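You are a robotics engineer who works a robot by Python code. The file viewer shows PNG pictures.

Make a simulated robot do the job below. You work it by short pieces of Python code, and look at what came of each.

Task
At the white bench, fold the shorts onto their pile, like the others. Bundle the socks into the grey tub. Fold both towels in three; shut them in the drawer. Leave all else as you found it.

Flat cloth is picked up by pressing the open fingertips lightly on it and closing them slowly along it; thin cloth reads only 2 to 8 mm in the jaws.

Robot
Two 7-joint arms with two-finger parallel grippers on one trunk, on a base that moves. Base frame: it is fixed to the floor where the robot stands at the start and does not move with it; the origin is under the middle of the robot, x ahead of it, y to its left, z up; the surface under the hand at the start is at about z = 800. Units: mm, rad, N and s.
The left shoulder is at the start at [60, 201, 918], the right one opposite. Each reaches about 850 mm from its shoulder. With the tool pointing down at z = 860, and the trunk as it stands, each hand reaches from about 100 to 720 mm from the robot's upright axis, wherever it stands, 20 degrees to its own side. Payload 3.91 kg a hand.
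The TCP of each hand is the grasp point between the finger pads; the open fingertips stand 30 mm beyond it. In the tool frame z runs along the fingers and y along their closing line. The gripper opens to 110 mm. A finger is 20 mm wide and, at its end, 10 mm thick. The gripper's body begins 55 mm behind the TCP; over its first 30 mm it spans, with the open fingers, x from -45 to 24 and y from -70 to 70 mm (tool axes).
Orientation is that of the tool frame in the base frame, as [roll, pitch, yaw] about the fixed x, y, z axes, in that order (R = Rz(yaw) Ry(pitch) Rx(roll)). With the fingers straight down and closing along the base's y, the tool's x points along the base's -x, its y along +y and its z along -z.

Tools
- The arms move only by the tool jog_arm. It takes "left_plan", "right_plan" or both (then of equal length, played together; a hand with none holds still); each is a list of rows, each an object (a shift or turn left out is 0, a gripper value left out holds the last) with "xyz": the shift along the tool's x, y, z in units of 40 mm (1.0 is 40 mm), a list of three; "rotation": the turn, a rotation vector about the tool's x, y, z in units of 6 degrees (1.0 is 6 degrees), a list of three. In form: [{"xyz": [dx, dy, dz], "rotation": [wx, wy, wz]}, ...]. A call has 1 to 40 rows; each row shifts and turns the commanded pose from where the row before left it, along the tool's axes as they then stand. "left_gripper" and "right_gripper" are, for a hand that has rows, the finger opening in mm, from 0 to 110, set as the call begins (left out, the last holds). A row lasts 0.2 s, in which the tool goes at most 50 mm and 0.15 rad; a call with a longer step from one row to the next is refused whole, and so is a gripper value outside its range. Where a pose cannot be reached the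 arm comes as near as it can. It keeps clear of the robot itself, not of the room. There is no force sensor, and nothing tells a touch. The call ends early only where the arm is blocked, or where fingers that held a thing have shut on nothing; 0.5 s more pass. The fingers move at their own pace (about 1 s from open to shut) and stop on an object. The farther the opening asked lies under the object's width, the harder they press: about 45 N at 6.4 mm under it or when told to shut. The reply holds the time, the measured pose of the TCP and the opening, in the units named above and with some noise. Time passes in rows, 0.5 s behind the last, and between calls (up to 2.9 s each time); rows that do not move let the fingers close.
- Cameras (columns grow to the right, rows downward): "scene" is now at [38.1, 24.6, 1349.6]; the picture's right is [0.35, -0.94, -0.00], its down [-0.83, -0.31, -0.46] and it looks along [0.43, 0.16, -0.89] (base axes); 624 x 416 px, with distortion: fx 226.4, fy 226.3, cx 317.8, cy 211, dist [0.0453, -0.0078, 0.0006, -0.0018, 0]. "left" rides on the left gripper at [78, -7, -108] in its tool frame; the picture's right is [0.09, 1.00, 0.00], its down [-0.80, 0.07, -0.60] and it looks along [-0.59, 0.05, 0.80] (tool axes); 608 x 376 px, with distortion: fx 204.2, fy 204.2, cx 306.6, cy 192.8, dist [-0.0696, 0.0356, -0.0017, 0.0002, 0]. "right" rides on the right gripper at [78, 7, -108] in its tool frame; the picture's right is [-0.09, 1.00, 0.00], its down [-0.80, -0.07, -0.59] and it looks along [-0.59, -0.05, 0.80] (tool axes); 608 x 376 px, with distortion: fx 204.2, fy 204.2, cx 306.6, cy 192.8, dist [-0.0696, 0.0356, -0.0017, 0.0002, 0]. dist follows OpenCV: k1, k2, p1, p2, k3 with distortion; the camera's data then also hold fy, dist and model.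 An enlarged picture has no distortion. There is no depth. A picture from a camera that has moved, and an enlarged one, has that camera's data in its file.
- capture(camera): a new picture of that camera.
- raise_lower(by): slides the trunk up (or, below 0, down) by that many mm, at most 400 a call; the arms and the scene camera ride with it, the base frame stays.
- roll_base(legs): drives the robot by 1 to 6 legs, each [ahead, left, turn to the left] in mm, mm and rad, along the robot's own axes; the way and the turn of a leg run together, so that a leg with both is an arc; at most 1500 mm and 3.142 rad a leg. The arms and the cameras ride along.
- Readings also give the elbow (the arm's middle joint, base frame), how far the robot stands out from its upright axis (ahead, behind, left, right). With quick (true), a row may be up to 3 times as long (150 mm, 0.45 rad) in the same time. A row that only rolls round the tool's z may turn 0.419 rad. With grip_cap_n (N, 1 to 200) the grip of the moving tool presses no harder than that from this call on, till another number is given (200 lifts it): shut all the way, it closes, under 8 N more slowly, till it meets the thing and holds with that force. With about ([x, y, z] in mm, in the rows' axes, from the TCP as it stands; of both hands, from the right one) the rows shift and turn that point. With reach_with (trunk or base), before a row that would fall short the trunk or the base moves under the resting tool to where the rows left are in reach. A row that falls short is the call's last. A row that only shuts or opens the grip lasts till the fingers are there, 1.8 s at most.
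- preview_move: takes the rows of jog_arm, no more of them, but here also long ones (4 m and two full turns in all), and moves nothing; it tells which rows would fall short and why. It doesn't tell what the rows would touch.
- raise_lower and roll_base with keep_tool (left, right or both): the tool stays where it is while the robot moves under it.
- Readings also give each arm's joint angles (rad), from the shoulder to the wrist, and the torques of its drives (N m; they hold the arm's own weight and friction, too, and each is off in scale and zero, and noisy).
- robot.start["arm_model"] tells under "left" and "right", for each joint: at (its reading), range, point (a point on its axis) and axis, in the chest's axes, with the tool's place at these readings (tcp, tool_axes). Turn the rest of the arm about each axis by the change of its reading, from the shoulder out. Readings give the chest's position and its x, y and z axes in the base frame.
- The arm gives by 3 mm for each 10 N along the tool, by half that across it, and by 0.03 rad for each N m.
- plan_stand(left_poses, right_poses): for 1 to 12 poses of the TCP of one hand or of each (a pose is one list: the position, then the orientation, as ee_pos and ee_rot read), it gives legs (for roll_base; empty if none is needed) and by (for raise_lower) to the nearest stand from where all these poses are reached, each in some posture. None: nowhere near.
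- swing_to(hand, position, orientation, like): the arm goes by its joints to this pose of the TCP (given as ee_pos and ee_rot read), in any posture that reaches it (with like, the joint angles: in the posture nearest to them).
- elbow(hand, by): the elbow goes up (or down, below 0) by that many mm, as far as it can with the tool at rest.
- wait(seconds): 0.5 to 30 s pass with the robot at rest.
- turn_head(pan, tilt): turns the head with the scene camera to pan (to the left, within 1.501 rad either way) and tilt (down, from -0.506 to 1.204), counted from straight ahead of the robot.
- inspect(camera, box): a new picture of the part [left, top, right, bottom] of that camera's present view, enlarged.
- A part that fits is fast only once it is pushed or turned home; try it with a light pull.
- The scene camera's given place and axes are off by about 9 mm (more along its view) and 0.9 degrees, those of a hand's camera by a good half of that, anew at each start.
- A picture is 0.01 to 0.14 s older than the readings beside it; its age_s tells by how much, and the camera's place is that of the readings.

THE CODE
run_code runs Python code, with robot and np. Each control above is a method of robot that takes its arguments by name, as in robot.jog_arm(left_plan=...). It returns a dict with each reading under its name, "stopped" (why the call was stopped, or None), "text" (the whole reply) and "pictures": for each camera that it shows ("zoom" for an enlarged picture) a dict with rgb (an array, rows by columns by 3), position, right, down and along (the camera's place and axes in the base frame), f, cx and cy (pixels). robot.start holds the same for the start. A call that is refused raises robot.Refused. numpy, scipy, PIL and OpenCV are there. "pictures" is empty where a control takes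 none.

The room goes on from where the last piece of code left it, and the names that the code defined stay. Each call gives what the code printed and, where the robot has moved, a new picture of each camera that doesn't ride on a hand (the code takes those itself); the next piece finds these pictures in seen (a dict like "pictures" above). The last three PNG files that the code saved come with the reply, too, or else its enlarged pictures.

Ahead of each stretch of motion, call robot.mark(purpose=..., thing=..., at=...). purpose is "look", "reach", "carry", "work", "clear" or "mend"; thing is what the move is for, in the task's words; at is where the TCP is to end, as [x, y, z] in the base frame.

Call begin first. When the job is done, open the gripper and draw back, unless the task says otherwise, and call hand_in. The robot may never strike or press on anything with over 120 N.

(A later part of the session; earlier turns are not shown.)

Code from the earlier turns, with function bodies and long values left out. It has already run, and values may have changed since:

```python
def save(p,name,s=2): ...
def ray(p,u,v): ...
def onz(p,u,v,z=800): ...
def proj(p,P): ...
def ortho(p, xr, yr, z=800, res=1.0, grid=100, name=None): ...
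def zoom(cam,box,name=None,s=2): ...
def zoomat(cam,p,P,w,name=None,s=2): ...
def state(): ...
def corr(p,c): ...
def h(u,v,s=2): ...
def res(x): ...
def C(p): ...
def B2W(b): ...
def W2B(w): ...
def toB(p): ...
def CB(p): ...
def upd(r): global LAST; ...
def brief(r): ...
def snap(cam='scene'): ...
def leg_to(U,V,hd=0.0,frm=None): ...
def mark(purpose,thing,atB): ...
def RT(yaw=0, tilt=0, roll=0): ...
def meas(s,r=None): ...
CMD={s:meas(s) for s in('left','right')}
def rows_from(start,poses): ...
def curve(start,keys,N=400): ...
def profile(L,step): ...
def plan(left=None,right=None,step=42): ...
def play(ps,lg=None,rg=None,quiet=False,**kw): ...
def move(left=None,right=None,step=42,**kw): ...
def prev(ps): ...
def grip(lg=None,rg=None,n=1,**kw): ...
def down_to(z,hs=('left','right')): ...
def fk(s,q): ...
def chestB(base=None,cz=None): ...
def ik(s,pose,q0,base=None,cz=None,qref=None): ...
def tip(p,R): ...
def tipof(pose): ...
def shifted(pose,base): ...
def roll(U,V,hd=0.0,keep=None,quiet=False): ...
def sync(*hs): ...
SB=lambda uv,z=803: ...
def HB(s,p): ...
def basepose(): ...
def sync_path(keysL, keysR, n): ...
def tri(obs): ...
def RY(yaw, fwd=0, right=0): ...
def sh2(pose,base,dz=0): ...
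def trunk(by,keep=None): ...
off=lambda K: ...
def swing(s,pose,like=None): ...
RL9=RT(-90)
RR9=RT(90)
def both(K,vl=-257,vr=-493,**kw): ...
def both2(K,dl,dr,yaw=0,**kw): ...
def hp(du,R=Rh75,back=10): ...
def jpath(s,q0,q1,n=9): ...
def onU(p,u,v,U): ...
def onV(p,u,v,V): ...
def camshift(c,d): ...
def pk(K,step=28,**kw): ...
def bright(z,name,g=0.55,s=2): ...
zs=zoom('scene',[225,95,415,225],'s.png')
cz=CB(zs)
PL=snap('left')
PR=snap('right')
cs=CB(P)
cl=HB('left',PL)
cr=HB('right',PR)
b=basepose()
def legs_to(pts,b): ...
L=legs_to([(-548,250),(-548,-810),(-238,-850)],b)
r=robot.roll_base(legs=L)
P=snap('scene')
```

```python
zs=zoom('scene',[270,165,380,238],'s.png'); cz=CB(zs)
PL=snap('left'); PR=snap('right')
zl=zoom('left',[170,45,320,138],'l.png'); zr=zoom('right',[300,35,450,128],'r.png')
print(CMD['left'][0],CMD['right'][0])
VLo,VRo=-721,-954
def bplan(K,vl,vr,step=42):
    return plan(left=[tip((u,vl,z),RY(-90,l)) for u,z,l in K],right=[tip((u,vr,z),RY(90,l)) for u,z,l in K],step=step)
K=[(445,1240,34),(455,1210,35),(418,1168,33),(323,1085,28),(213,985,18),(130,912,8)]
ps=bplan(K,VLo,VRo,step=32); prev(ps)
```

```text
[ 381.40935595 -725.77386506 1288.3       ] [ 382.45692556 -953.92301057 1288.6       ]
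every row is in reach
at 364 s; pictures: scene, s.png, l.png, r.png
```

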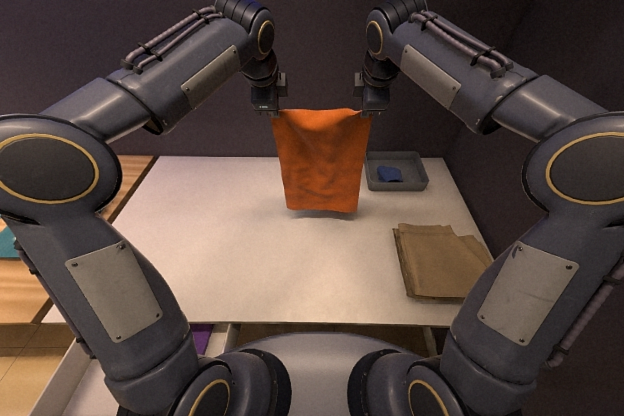

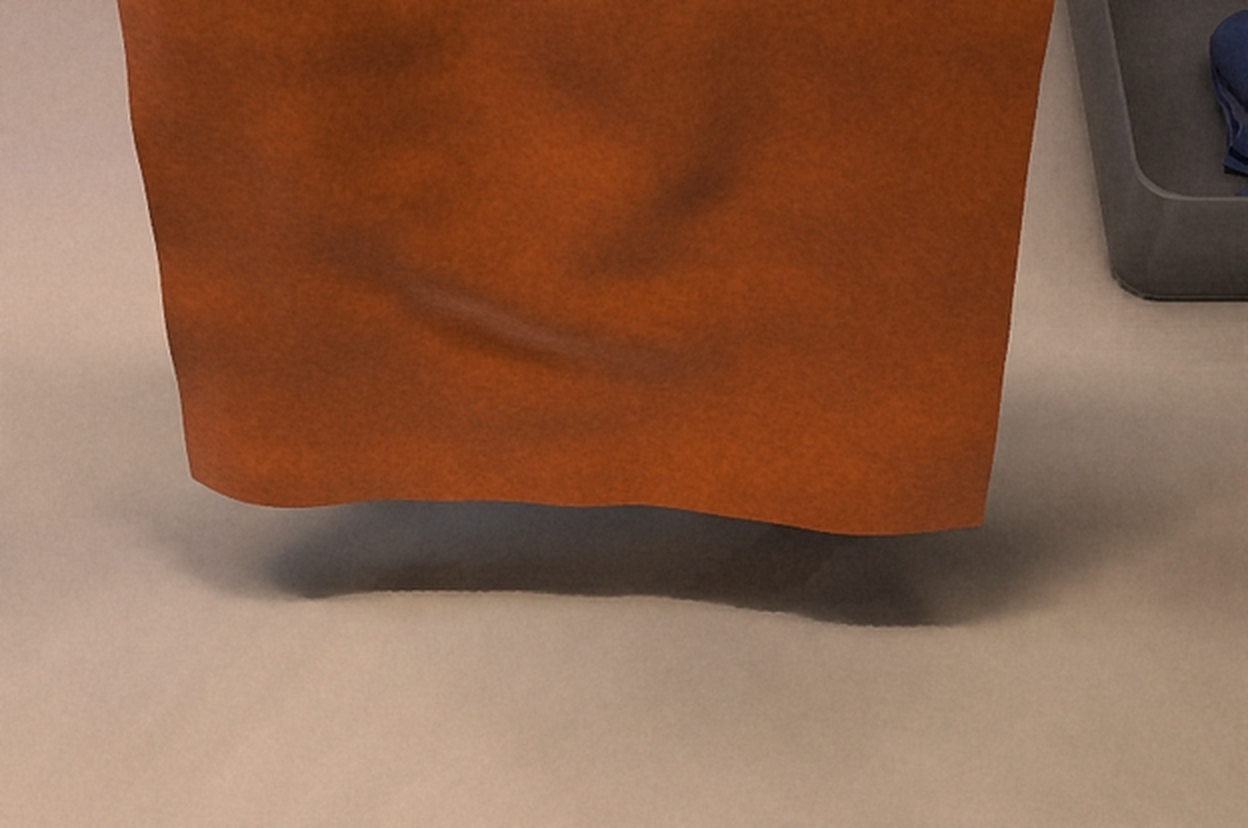

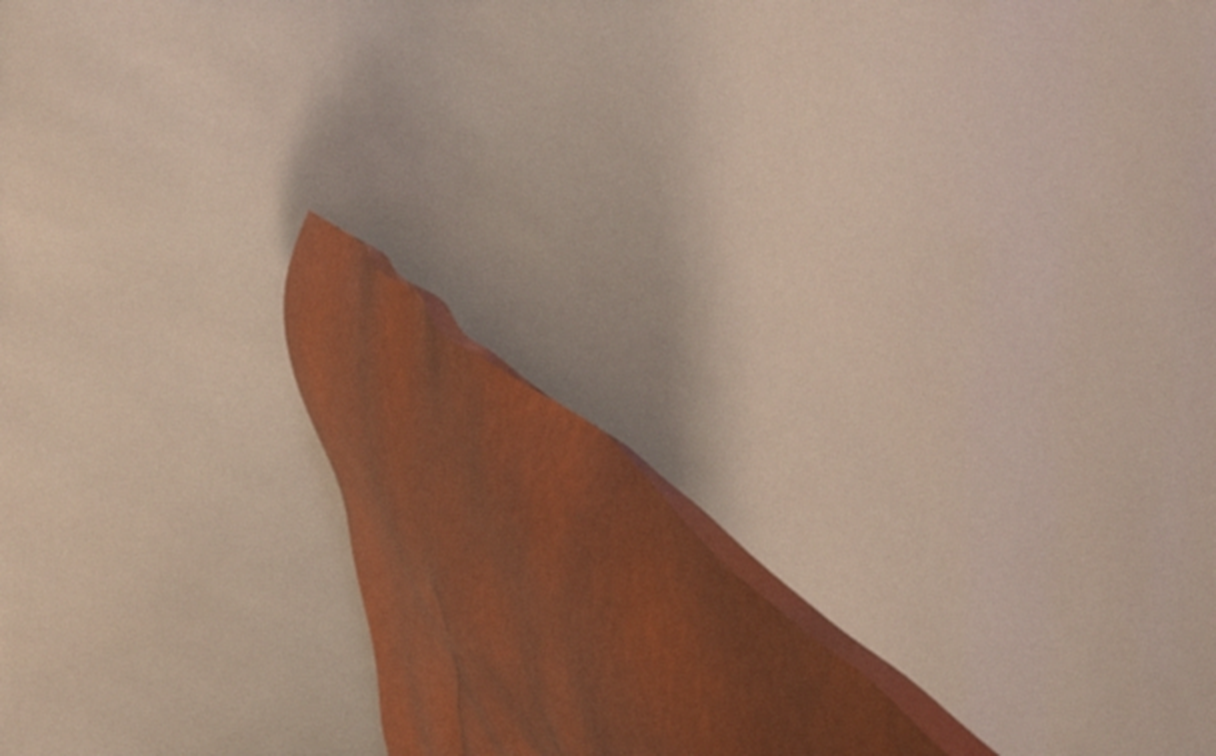

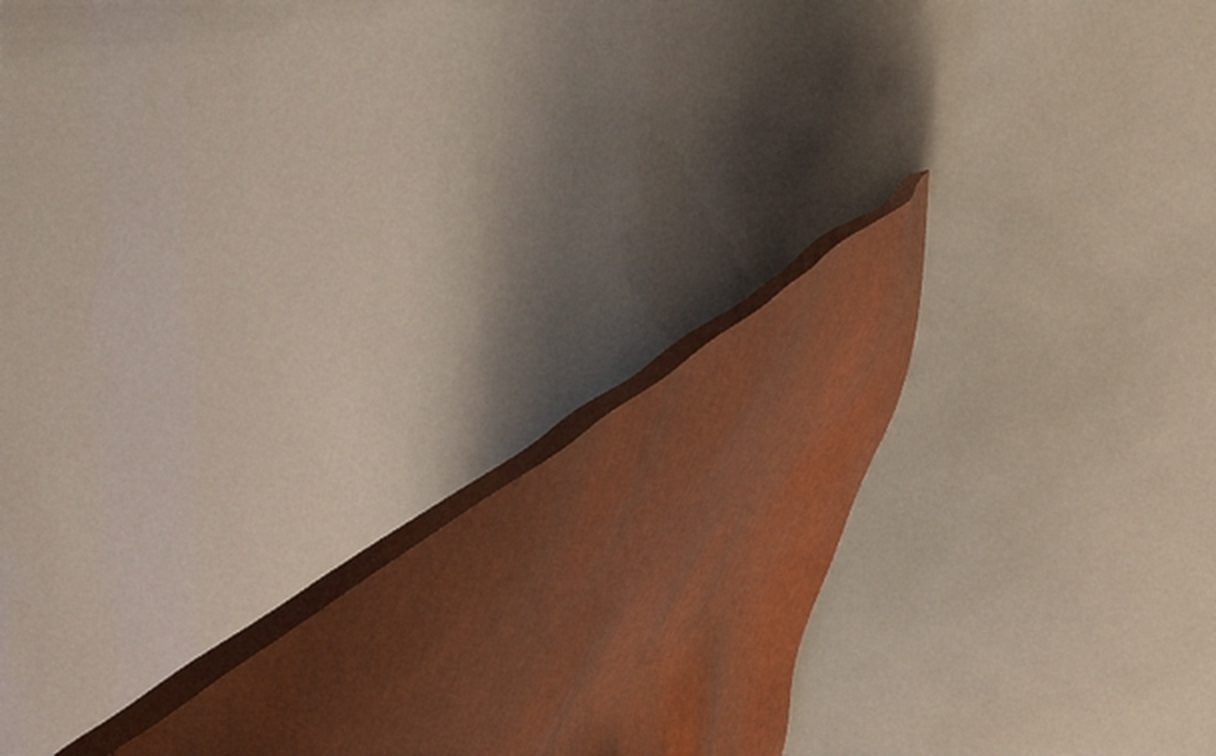

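```python
mark('work','orange towel: lay it flat',(126,-721,942))
K=[(445,1238,34),(462,1204,35),(428,1180,34),(388,1152,32),(312,1081,28),(211,985,18),(130,912,8)]
ps=bplan(K,VLo,VRo,step=32); prev(ps)
r=play(ps)
P=snap('scene'); zs=zoom('scene',[215,175,425,315],'s.png'); cz=CB(zs)
PL=snap('left'); PR=snap('right'); save(PL,'l.png'); save(PR,'r.png')
```

```text
every row is in reach
left [ 125.4 -720.7  942.9] err [-0.5  0.3  1.2] rot [-0.1 -0.1 -0.2] w 4.4 elb [  14. -575. 1410.] tq [-4.94, -13.5, 3.55, -2.85]
right [ 125.4 -954.3  942.9] err [-0.4 -0.3  1.2] rot [-0.1  0.  -0.1] w 4.4 elb [   20. -1102.  1411.] tq [-3.15, -7.55, 3.3, -3.15]
t 368.5 chest z 1138.8
at 369 s; pictures: scene, s.png, l.png, r.png
```

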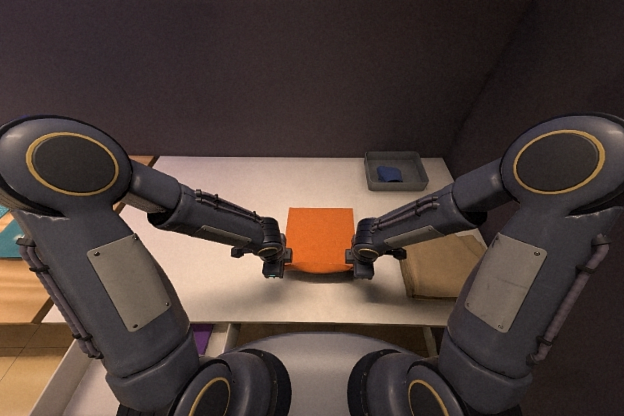

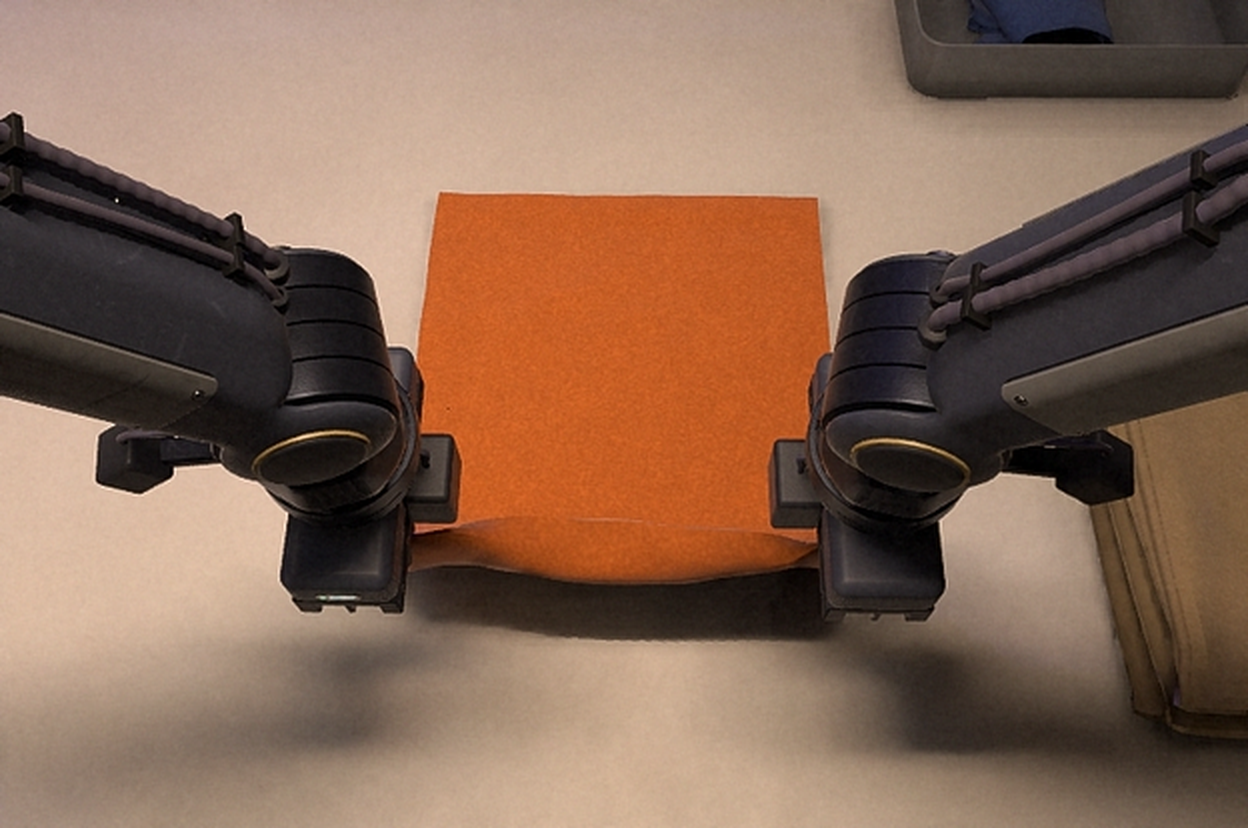

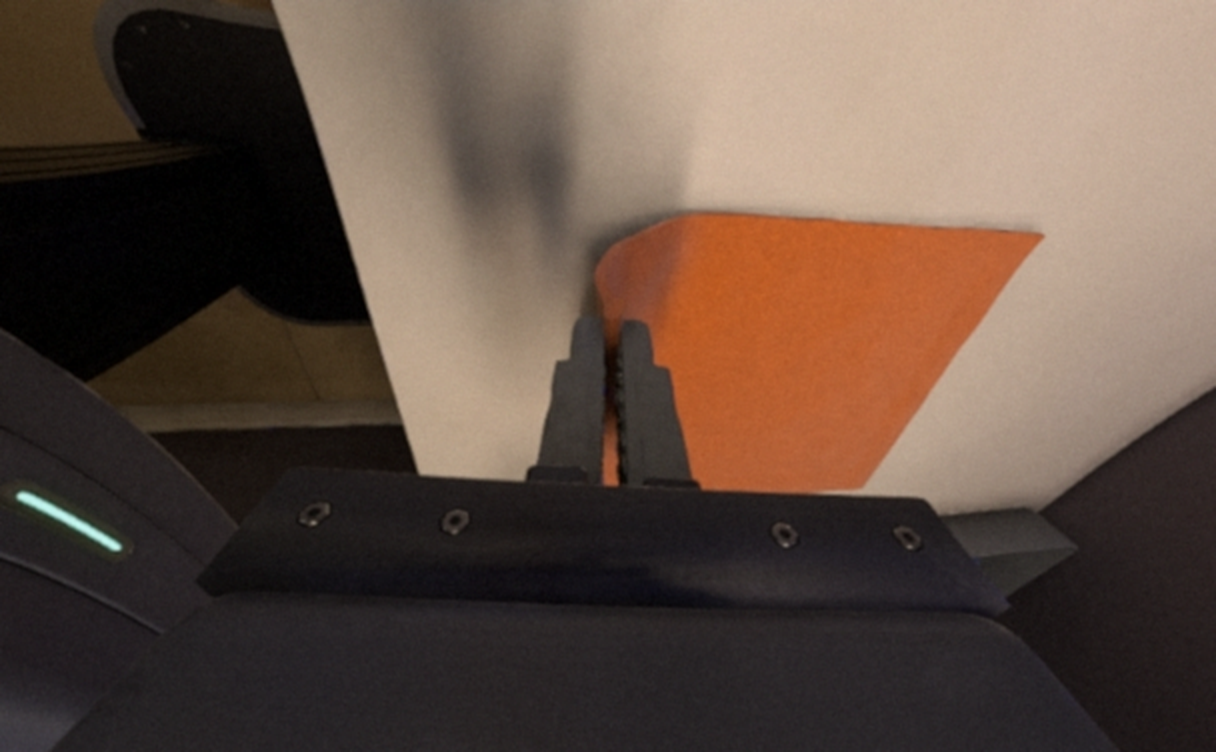

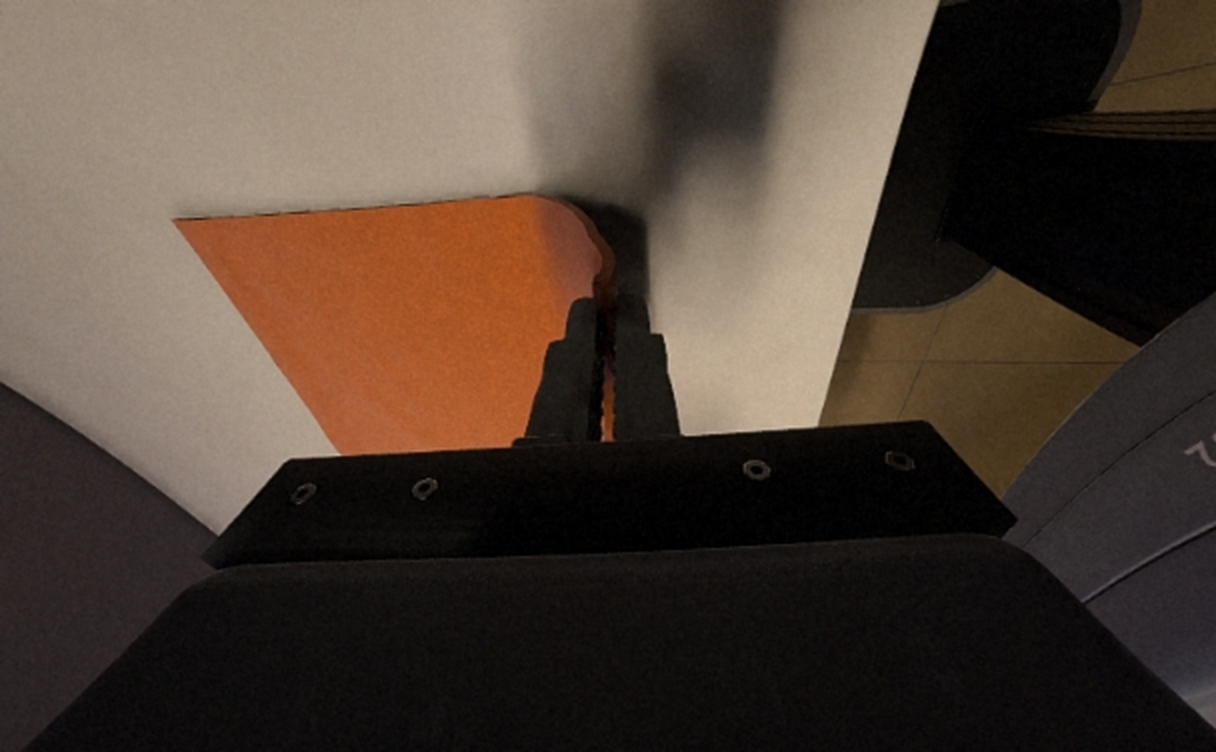

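```python
cl=HB('left',PL); cr=HB('right',PR)
print('FL',tri([(cz,h(440,192)),(cl,h(1043,235))]),onz(cz,*h(440,192),804).round(0),onz(cl,*h(1043,235),804).round(0))
print('FR',tri([(cz,h(817,198)),(cr,h(173,219))]),onz(cz,*h(817,198),804).round(0),onz(cr,*h(173,219),804).round(0))
print('Ledge',[onz(cl,*h(*uv),804).round(0) for uv in [(900,224),(800,218),(720,213)]], onz(cz,*h(420,345),804).round(0))
print('Redge',[onz(cr,*h(*uv),804).round(0) for uv in [(300,212),(420,204),(510,196)]], onz(cz,*h(829,350),804).round(0))
print('Lcurve',[onV(cl,*h(*uv),-703).round(0) for uv in [(690,214),(650,228),(615,243),(596,270),(600,300)]])
print('Rcurve',[onV(cr,*h(*uv),-975).round(0) for uv in [(535,195),(570,207),(595,232),(608,258),(600,280)]])
```

```text
FL (array([ 462.5, -703.7,  791.7]), [3.4, 3.4]) [ 456. -703.  804.] [ 441. -703.  804.]
FR (array([ 456.3, -980. ,  798.4]), [0.5, 0.5]) [ 452. -980.  804.] [ 448. -981.  804.]
Ledge [array([ 328., -700.,  804.]), array([ 257., -700.,  804.]), array([ 206., -700.,  804.])] [ 323. -702.  804.]
Redge [array([ 347., -980.,  804.]), array([ 260., -978.,  804.]), array([ 202., -978.,  804.])] [ 321. -977.  804.]
Lcurve [array([ 190., -703.,  797.]), array([ 159., -703.,  831.]), array([ 137., -703.,  857.]), array([ 125., -703.,  890.]), array([ 124., -703.,  917.])]
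Rcurve [array([ 192., -975.,  791.]), array([ 161., -975.,  829.]), array([ 139., -975.,  876.]), array([ 128., -975.,  908.]), array([ 128., -975.,  927.])]
at 369 s; pictures: none, as the robot has not moved
```

```python
mark('work','orange towel: fold the near third over',(271,-721,854))
K=[(160,908,2),(208,880,-8),(243,846,-15),(262,825,-20)]
ps=bplan(K,-721,-955,step=26); prev(ps)
r=play(ps)
P=snap('scene'); zs=zoom('scene',[235,185,395,292],'s.png'); cz=CB(zs)
PL=snap('left'); PR=snap('right'); save(PL,'l.png'); save(PR,'r.png')
cl=HB('left',PL); cr=HB('right',PR)
```

```text
every row is in reach
left [ 272.  -721.2  854.5] err [-0.2 -0.2  1.3] rot [-0.3 -0.3 -0.2] w 4.4 elb [ 139. -574. 1240.] tq [-6.78, -21.99, 5.29, -3.59]
right [ 271.6 -955.   853.3] err [-0.6  0.   0.1] rot [ 0.2 -0.  -0. ] w 4.4 elb [  144. -1106.  1239.] tq [-5.9, -16.05, 4.48, -3.52]
t 371.0 chest z 1138.7
at 371 s; pictures: scene, s.png, l.png, r.png
```

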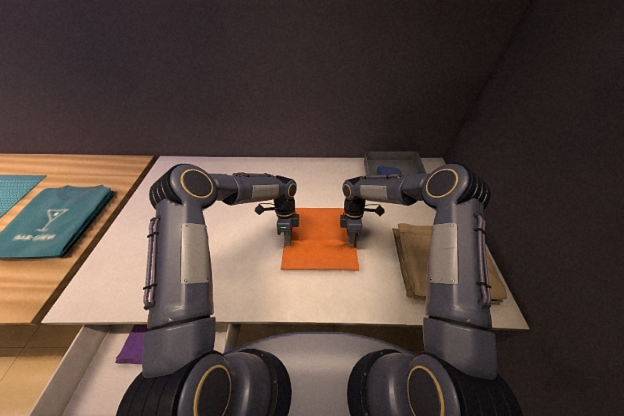

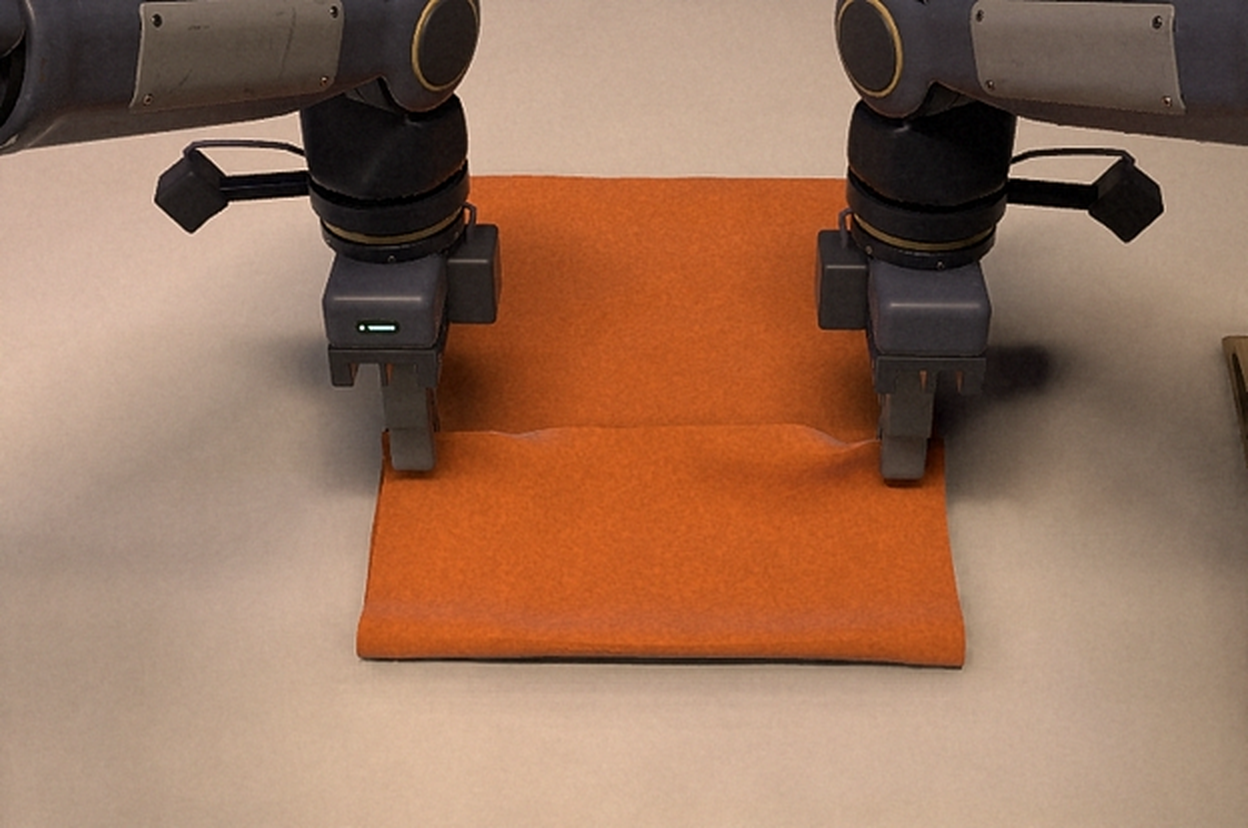

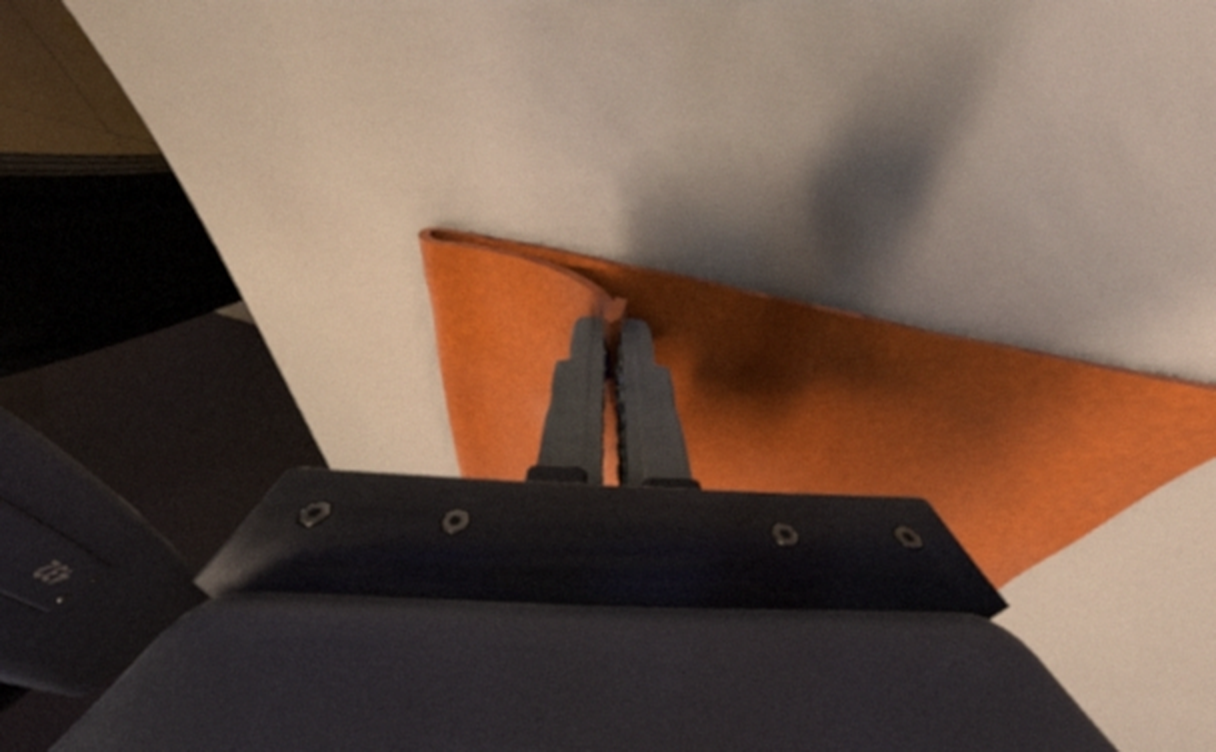

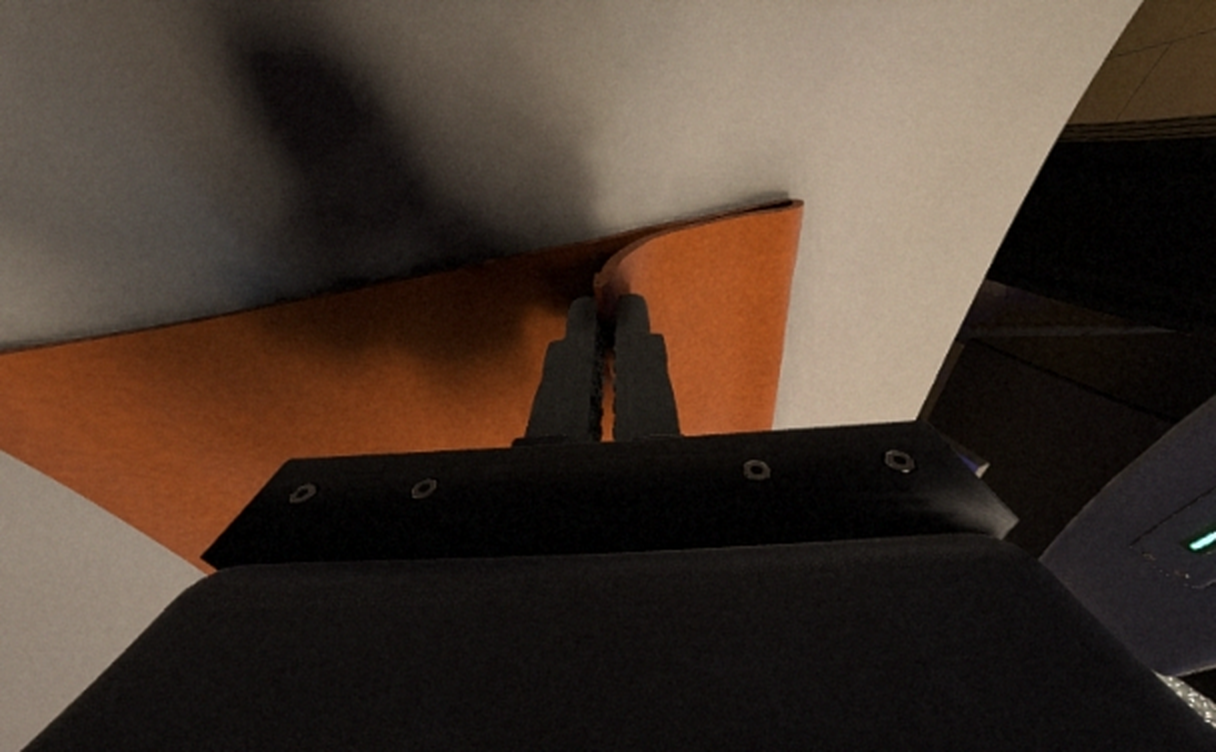

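```python
print('NL',tri([(cz,h(358,648)),(cl,h(420,234))]),onz(cl,*h(420,234),808).round(0))
print('NR',tri([(cz,h(963,657)),(cr,h(803,204))]),onz(cr,*h(803,204),808).round(0))
print('edge mid',[onz(cz,*h(*uv),808).round(0) for uv in [(580,425),(660,424),(770,424)]])
print('fold mid',[onz(cz,*h(*uv),803).round(0) for uv in [(360,659),(660,660),(960,667)]])
print('far',[onz(cz,*h(*uv),804).round(0) for uv in [(480,176),(660,178),(840,179)]])
```

```text
NL (array([ 168.9, -701.6,  812.7]), [0.2, 0.2]) [ 164. -703.  808.]
NR (array([ 168.8, -977.9,  810.8]), [0.4, 0.4]) [ 166. -977.  808.]
edge mid [array([ 291., -799.,  808.]), array([ 292., -839.,  808.]), array([ 292., -894.,  808.])]
fold mid [array([ 168., -702.,  803.]), array([ 169., -840.,  803.]), array([ 167., -978.,  803.])]
far [array([ 454., -736.,  804.]), array([ 453., -837.,  804.]), array([ 453., -938.,  804.])]
at 371 s; pictures: none, as the robot has not moved
```

```python
r=both([(272,824,-20)],-721,-955.5)
r=grip(36,36,n=1)
P=snap('scene'); zs=zoom('scene',[235,185,395,292],'s.png'); cz=CB(zs)
PL=snap('left'); PR=snap('right'); zoom('left',[200,95,420,231],'l.png'); zoom('right',[190,80,410,216],'r.png')
```

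```text
left [ 282.2 -721.1  852.8] err [-0.  -0.1  0.6] rot [-0.3 -0.  -0.3] w 4.4 elb [ 142. -578. 1232.] tq [-6.57, -23.01, 5.12, -3.83]
right [ 281.9 -954.8  853. ] err [-0.3  0.7  0.8] rot [ 0.2 -0.1 -0. ] w 4.4 elb [  146. -1103.  1234.] tq [-6.1, -16.02, 4.89, -4.05]
t 371.9 chest z 1138.7
left [ 282.2 -721.1  853.2] err [-0.  -0.1  1. ] rot [-0.3  0.1 -0.3] w 36.4 elb [ 142. -578. 1232.] tq [-6.79, -21.83, 5.45, -4.5]
right [ 281.9 -955.8  853.3] err [-0.3 -0.3  1.1] rot [ 0.2 -0.  -0. ] w 36.4 elb [  147. -1104.  1234.] tq [-6.0, -15.76, 4.74, -4.1]
t 373.0 chest z 1138.7
at 373 s; pictures: scene, s.png, l.png, r.png
```

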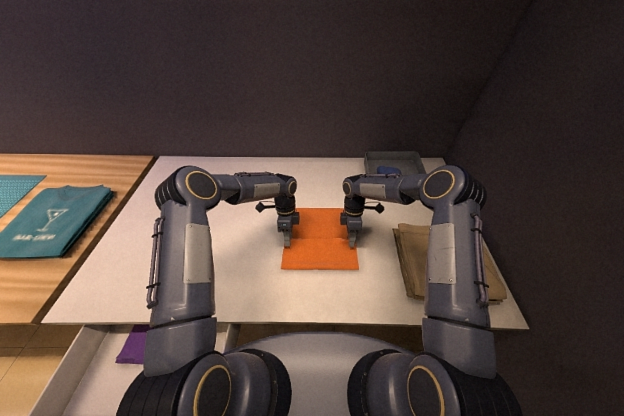

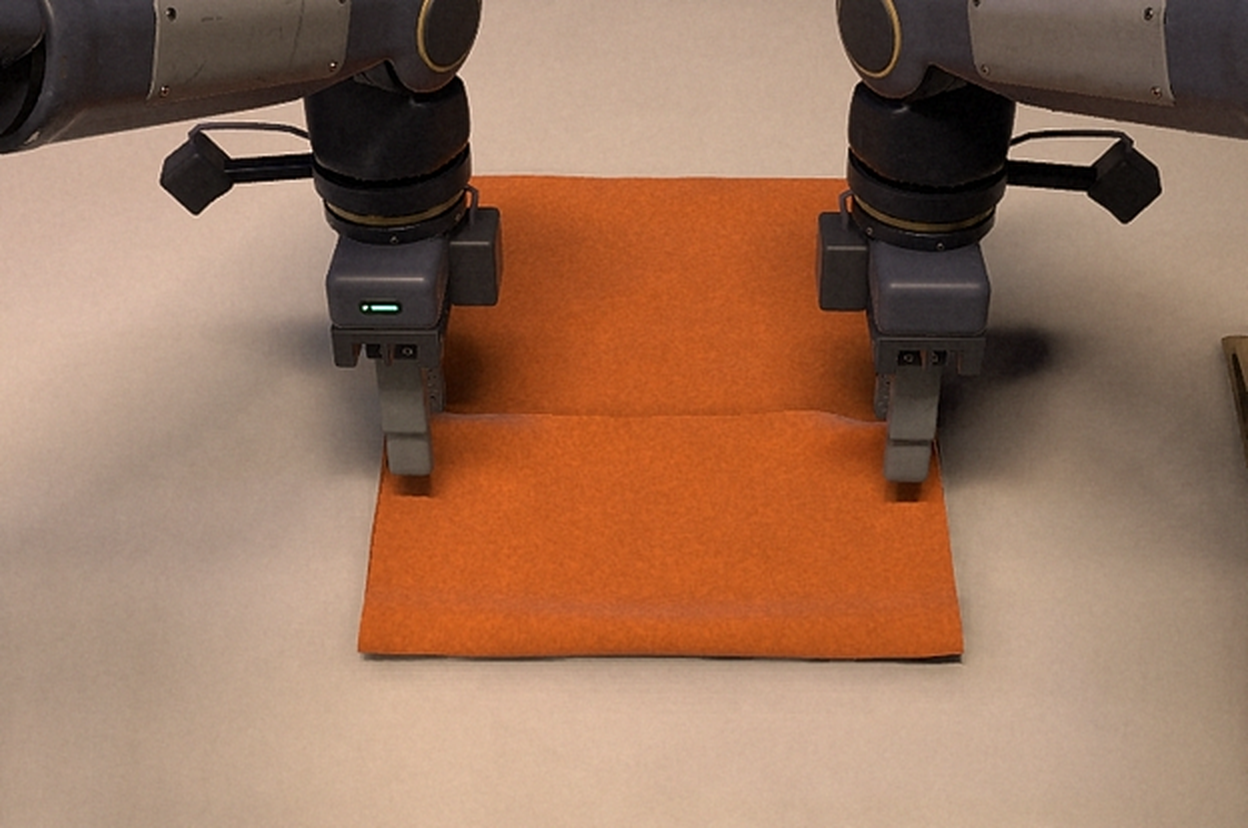

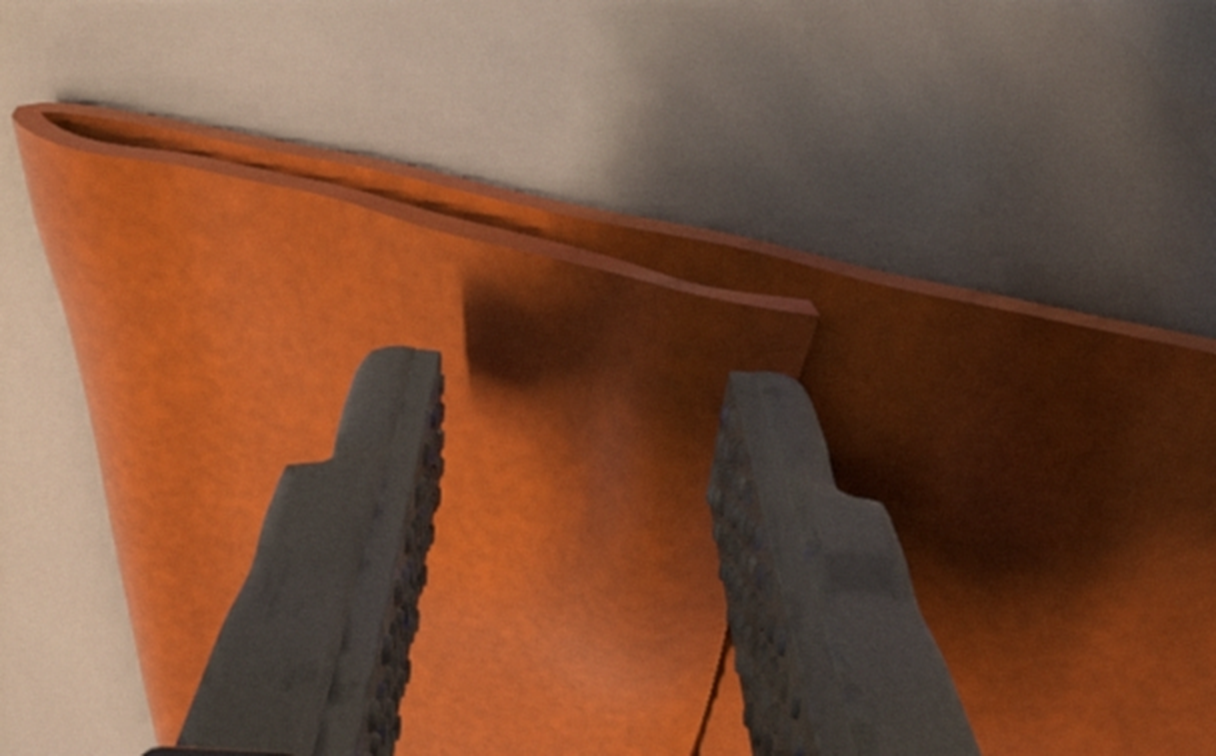

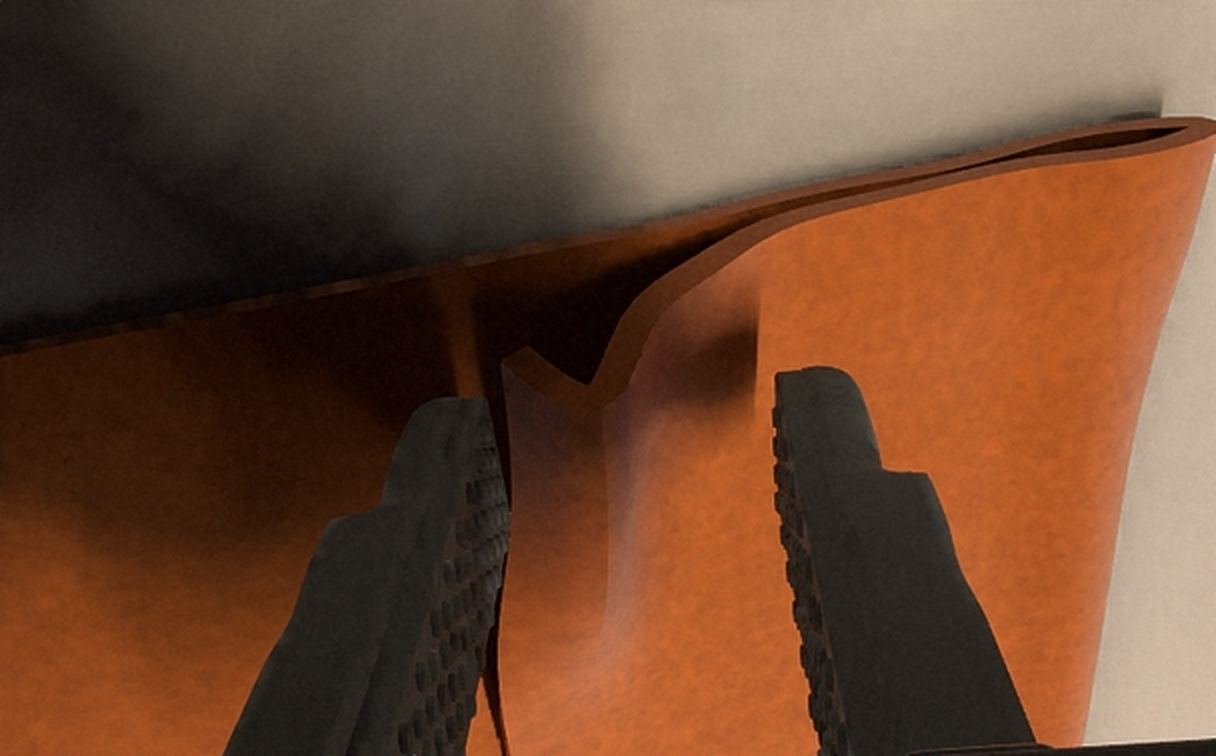

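```python
mark('reach','orange towel: the far corners',(437,-723,875))
K=[(286,826,-20),(305,850,-17),(390,872,-6),(437,845,0)]
ps=bplan(K,-723,-958,step=34); prev(ps)
ps_=bplan(K+[(437,800,0)],-723,-958,step=45); prev(ps_)
```

```text
every row is in reach
every row is in reach
at 373 s; pictures: scene
```

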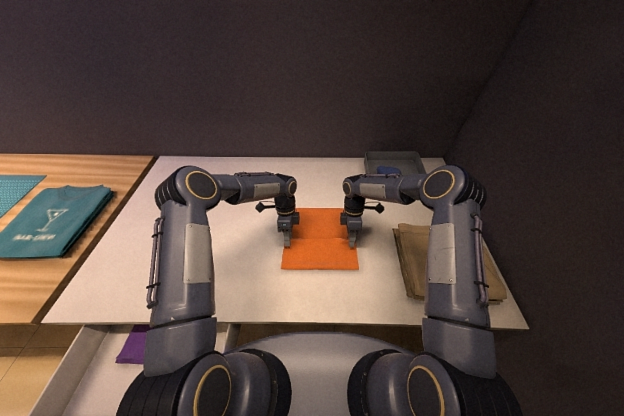

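```python
r=play(ps,lg=46,rg=46)
P=snap('scene'); zs=zoom('scene',[235,185,395,292],'s.png'); cz=CB(zs)
PL=snap('left'); PR=snap('right'); save(PL,'l.png'); save(PR,'r.png')
cl=HB('left',PL); cr=HB('right',PR)
```

```text
left [ 437.3 -722.8  876.6] err [0.3 0.2 1.6] rot [-0.1 -0.  -0.2] w 46.2 elb [ 157. -625. 1190.] tq [-7.31, -25.72, 3.69, -5.75]
right [ 436.7 -957.8  875.6] err [-0.3  0.2  0.6] rot [ 0.1 -0.  -0. ] w 46.6 elb [  160. -1061.  1194.] tq [-6.48, -18.53, 3.1, -5.28]
t 375.5 chest z 1138.7
at 376 s; pictures: scene, s.png, l.png, r.png
```

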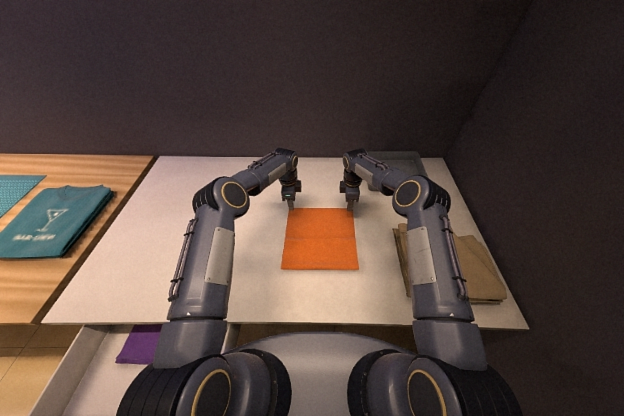

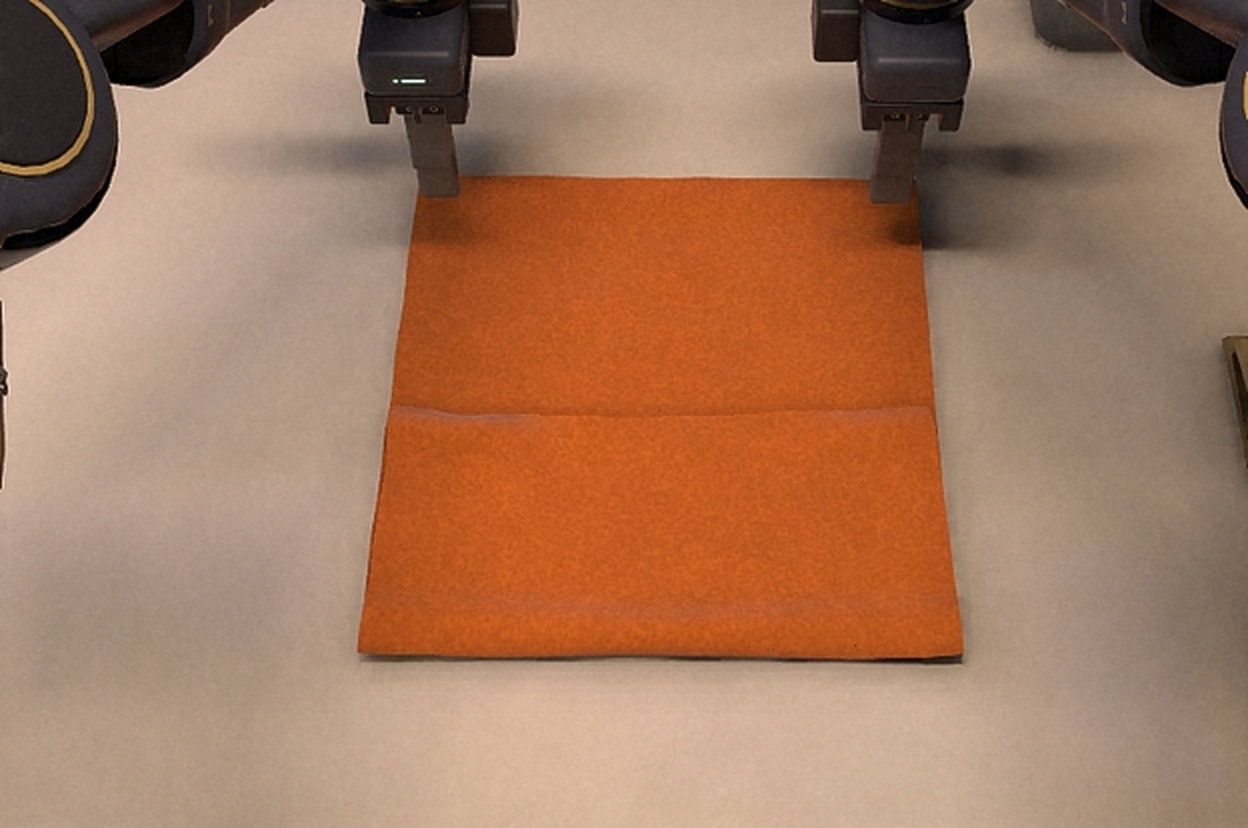

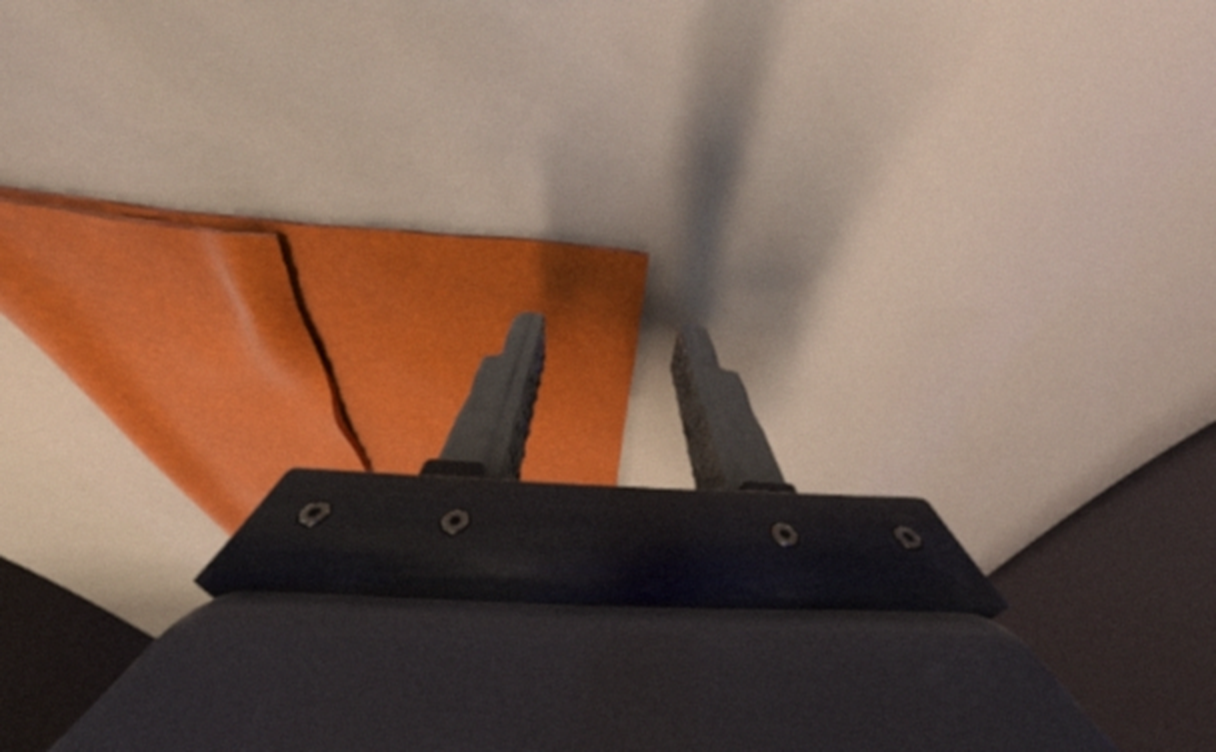

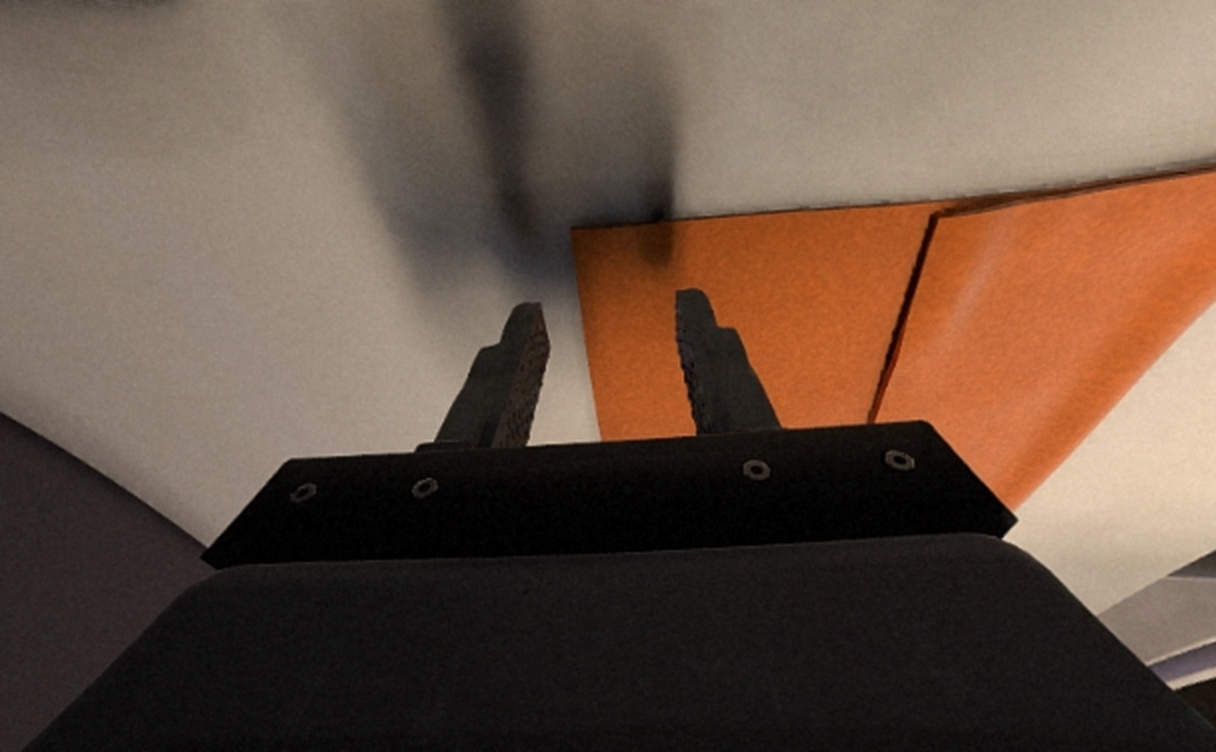

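```python
fl=onz(cl,*h(648,254),804); fr=onz(cr,*h(571,229),804); print(fl.round(1),fr.round(1))
print('flap',[onz(cz,*h(*uv),808).round(0) for uv in [(392,405),(660,416),(930,407)]],'fold',[onz(cz,*h(*uv),808).round(0) for uv in [(359,652),(660,655),(962,655)]])
ul,ur=fl[0]-17,fr[0]-17; vl,vr=fl[1]-21,fr[1]+21
mark('reach','orange towel: the far corners',(ul,vl,831))
r=move(left=[tip((ul,vl,814),RL9),tip((ul,vl,801),RL9)],right=[tip((ur,vr,814),RR9),tip((ur,vr,801),RR9)],step=25)
PL=snap('left'); PR=snap('right'); save(PL,'l.png'); save(PR,'r.png')
```

```text
[ 450.6 -703.9  804. ] [ 451.3 -979.8  804. ]
flap [array([ 302., -703.,  808.]), array([ 296., -839.,  808.]), array([ 303., -975.,  808.])] fold [array([ 169., -702.,  808.]), array([ 169., -840.,  808.]), array([ 171., -978.,  808.])]
left [ 434.1 -725.2  833.2] err [ 0.5 -0.3  2.2] rot [-0.1 -0.  -0.1] w 46.2 elb [ 161. -630. 1163.] tq [-6.83, -23.45, 2.49, -4.66]
right [ 433.8 -957.8  833.6] err [-0.5  0.9  2.6] rot [ 0.1  0.1 -0.1] w 46.2 elb [  164. -1057.  1168.] tq [-5.83, -15.34, 2.39, -4.11]
t 376.7 chest z 1138.9
at 377 s; pictures: scene, l.png, r.png
```

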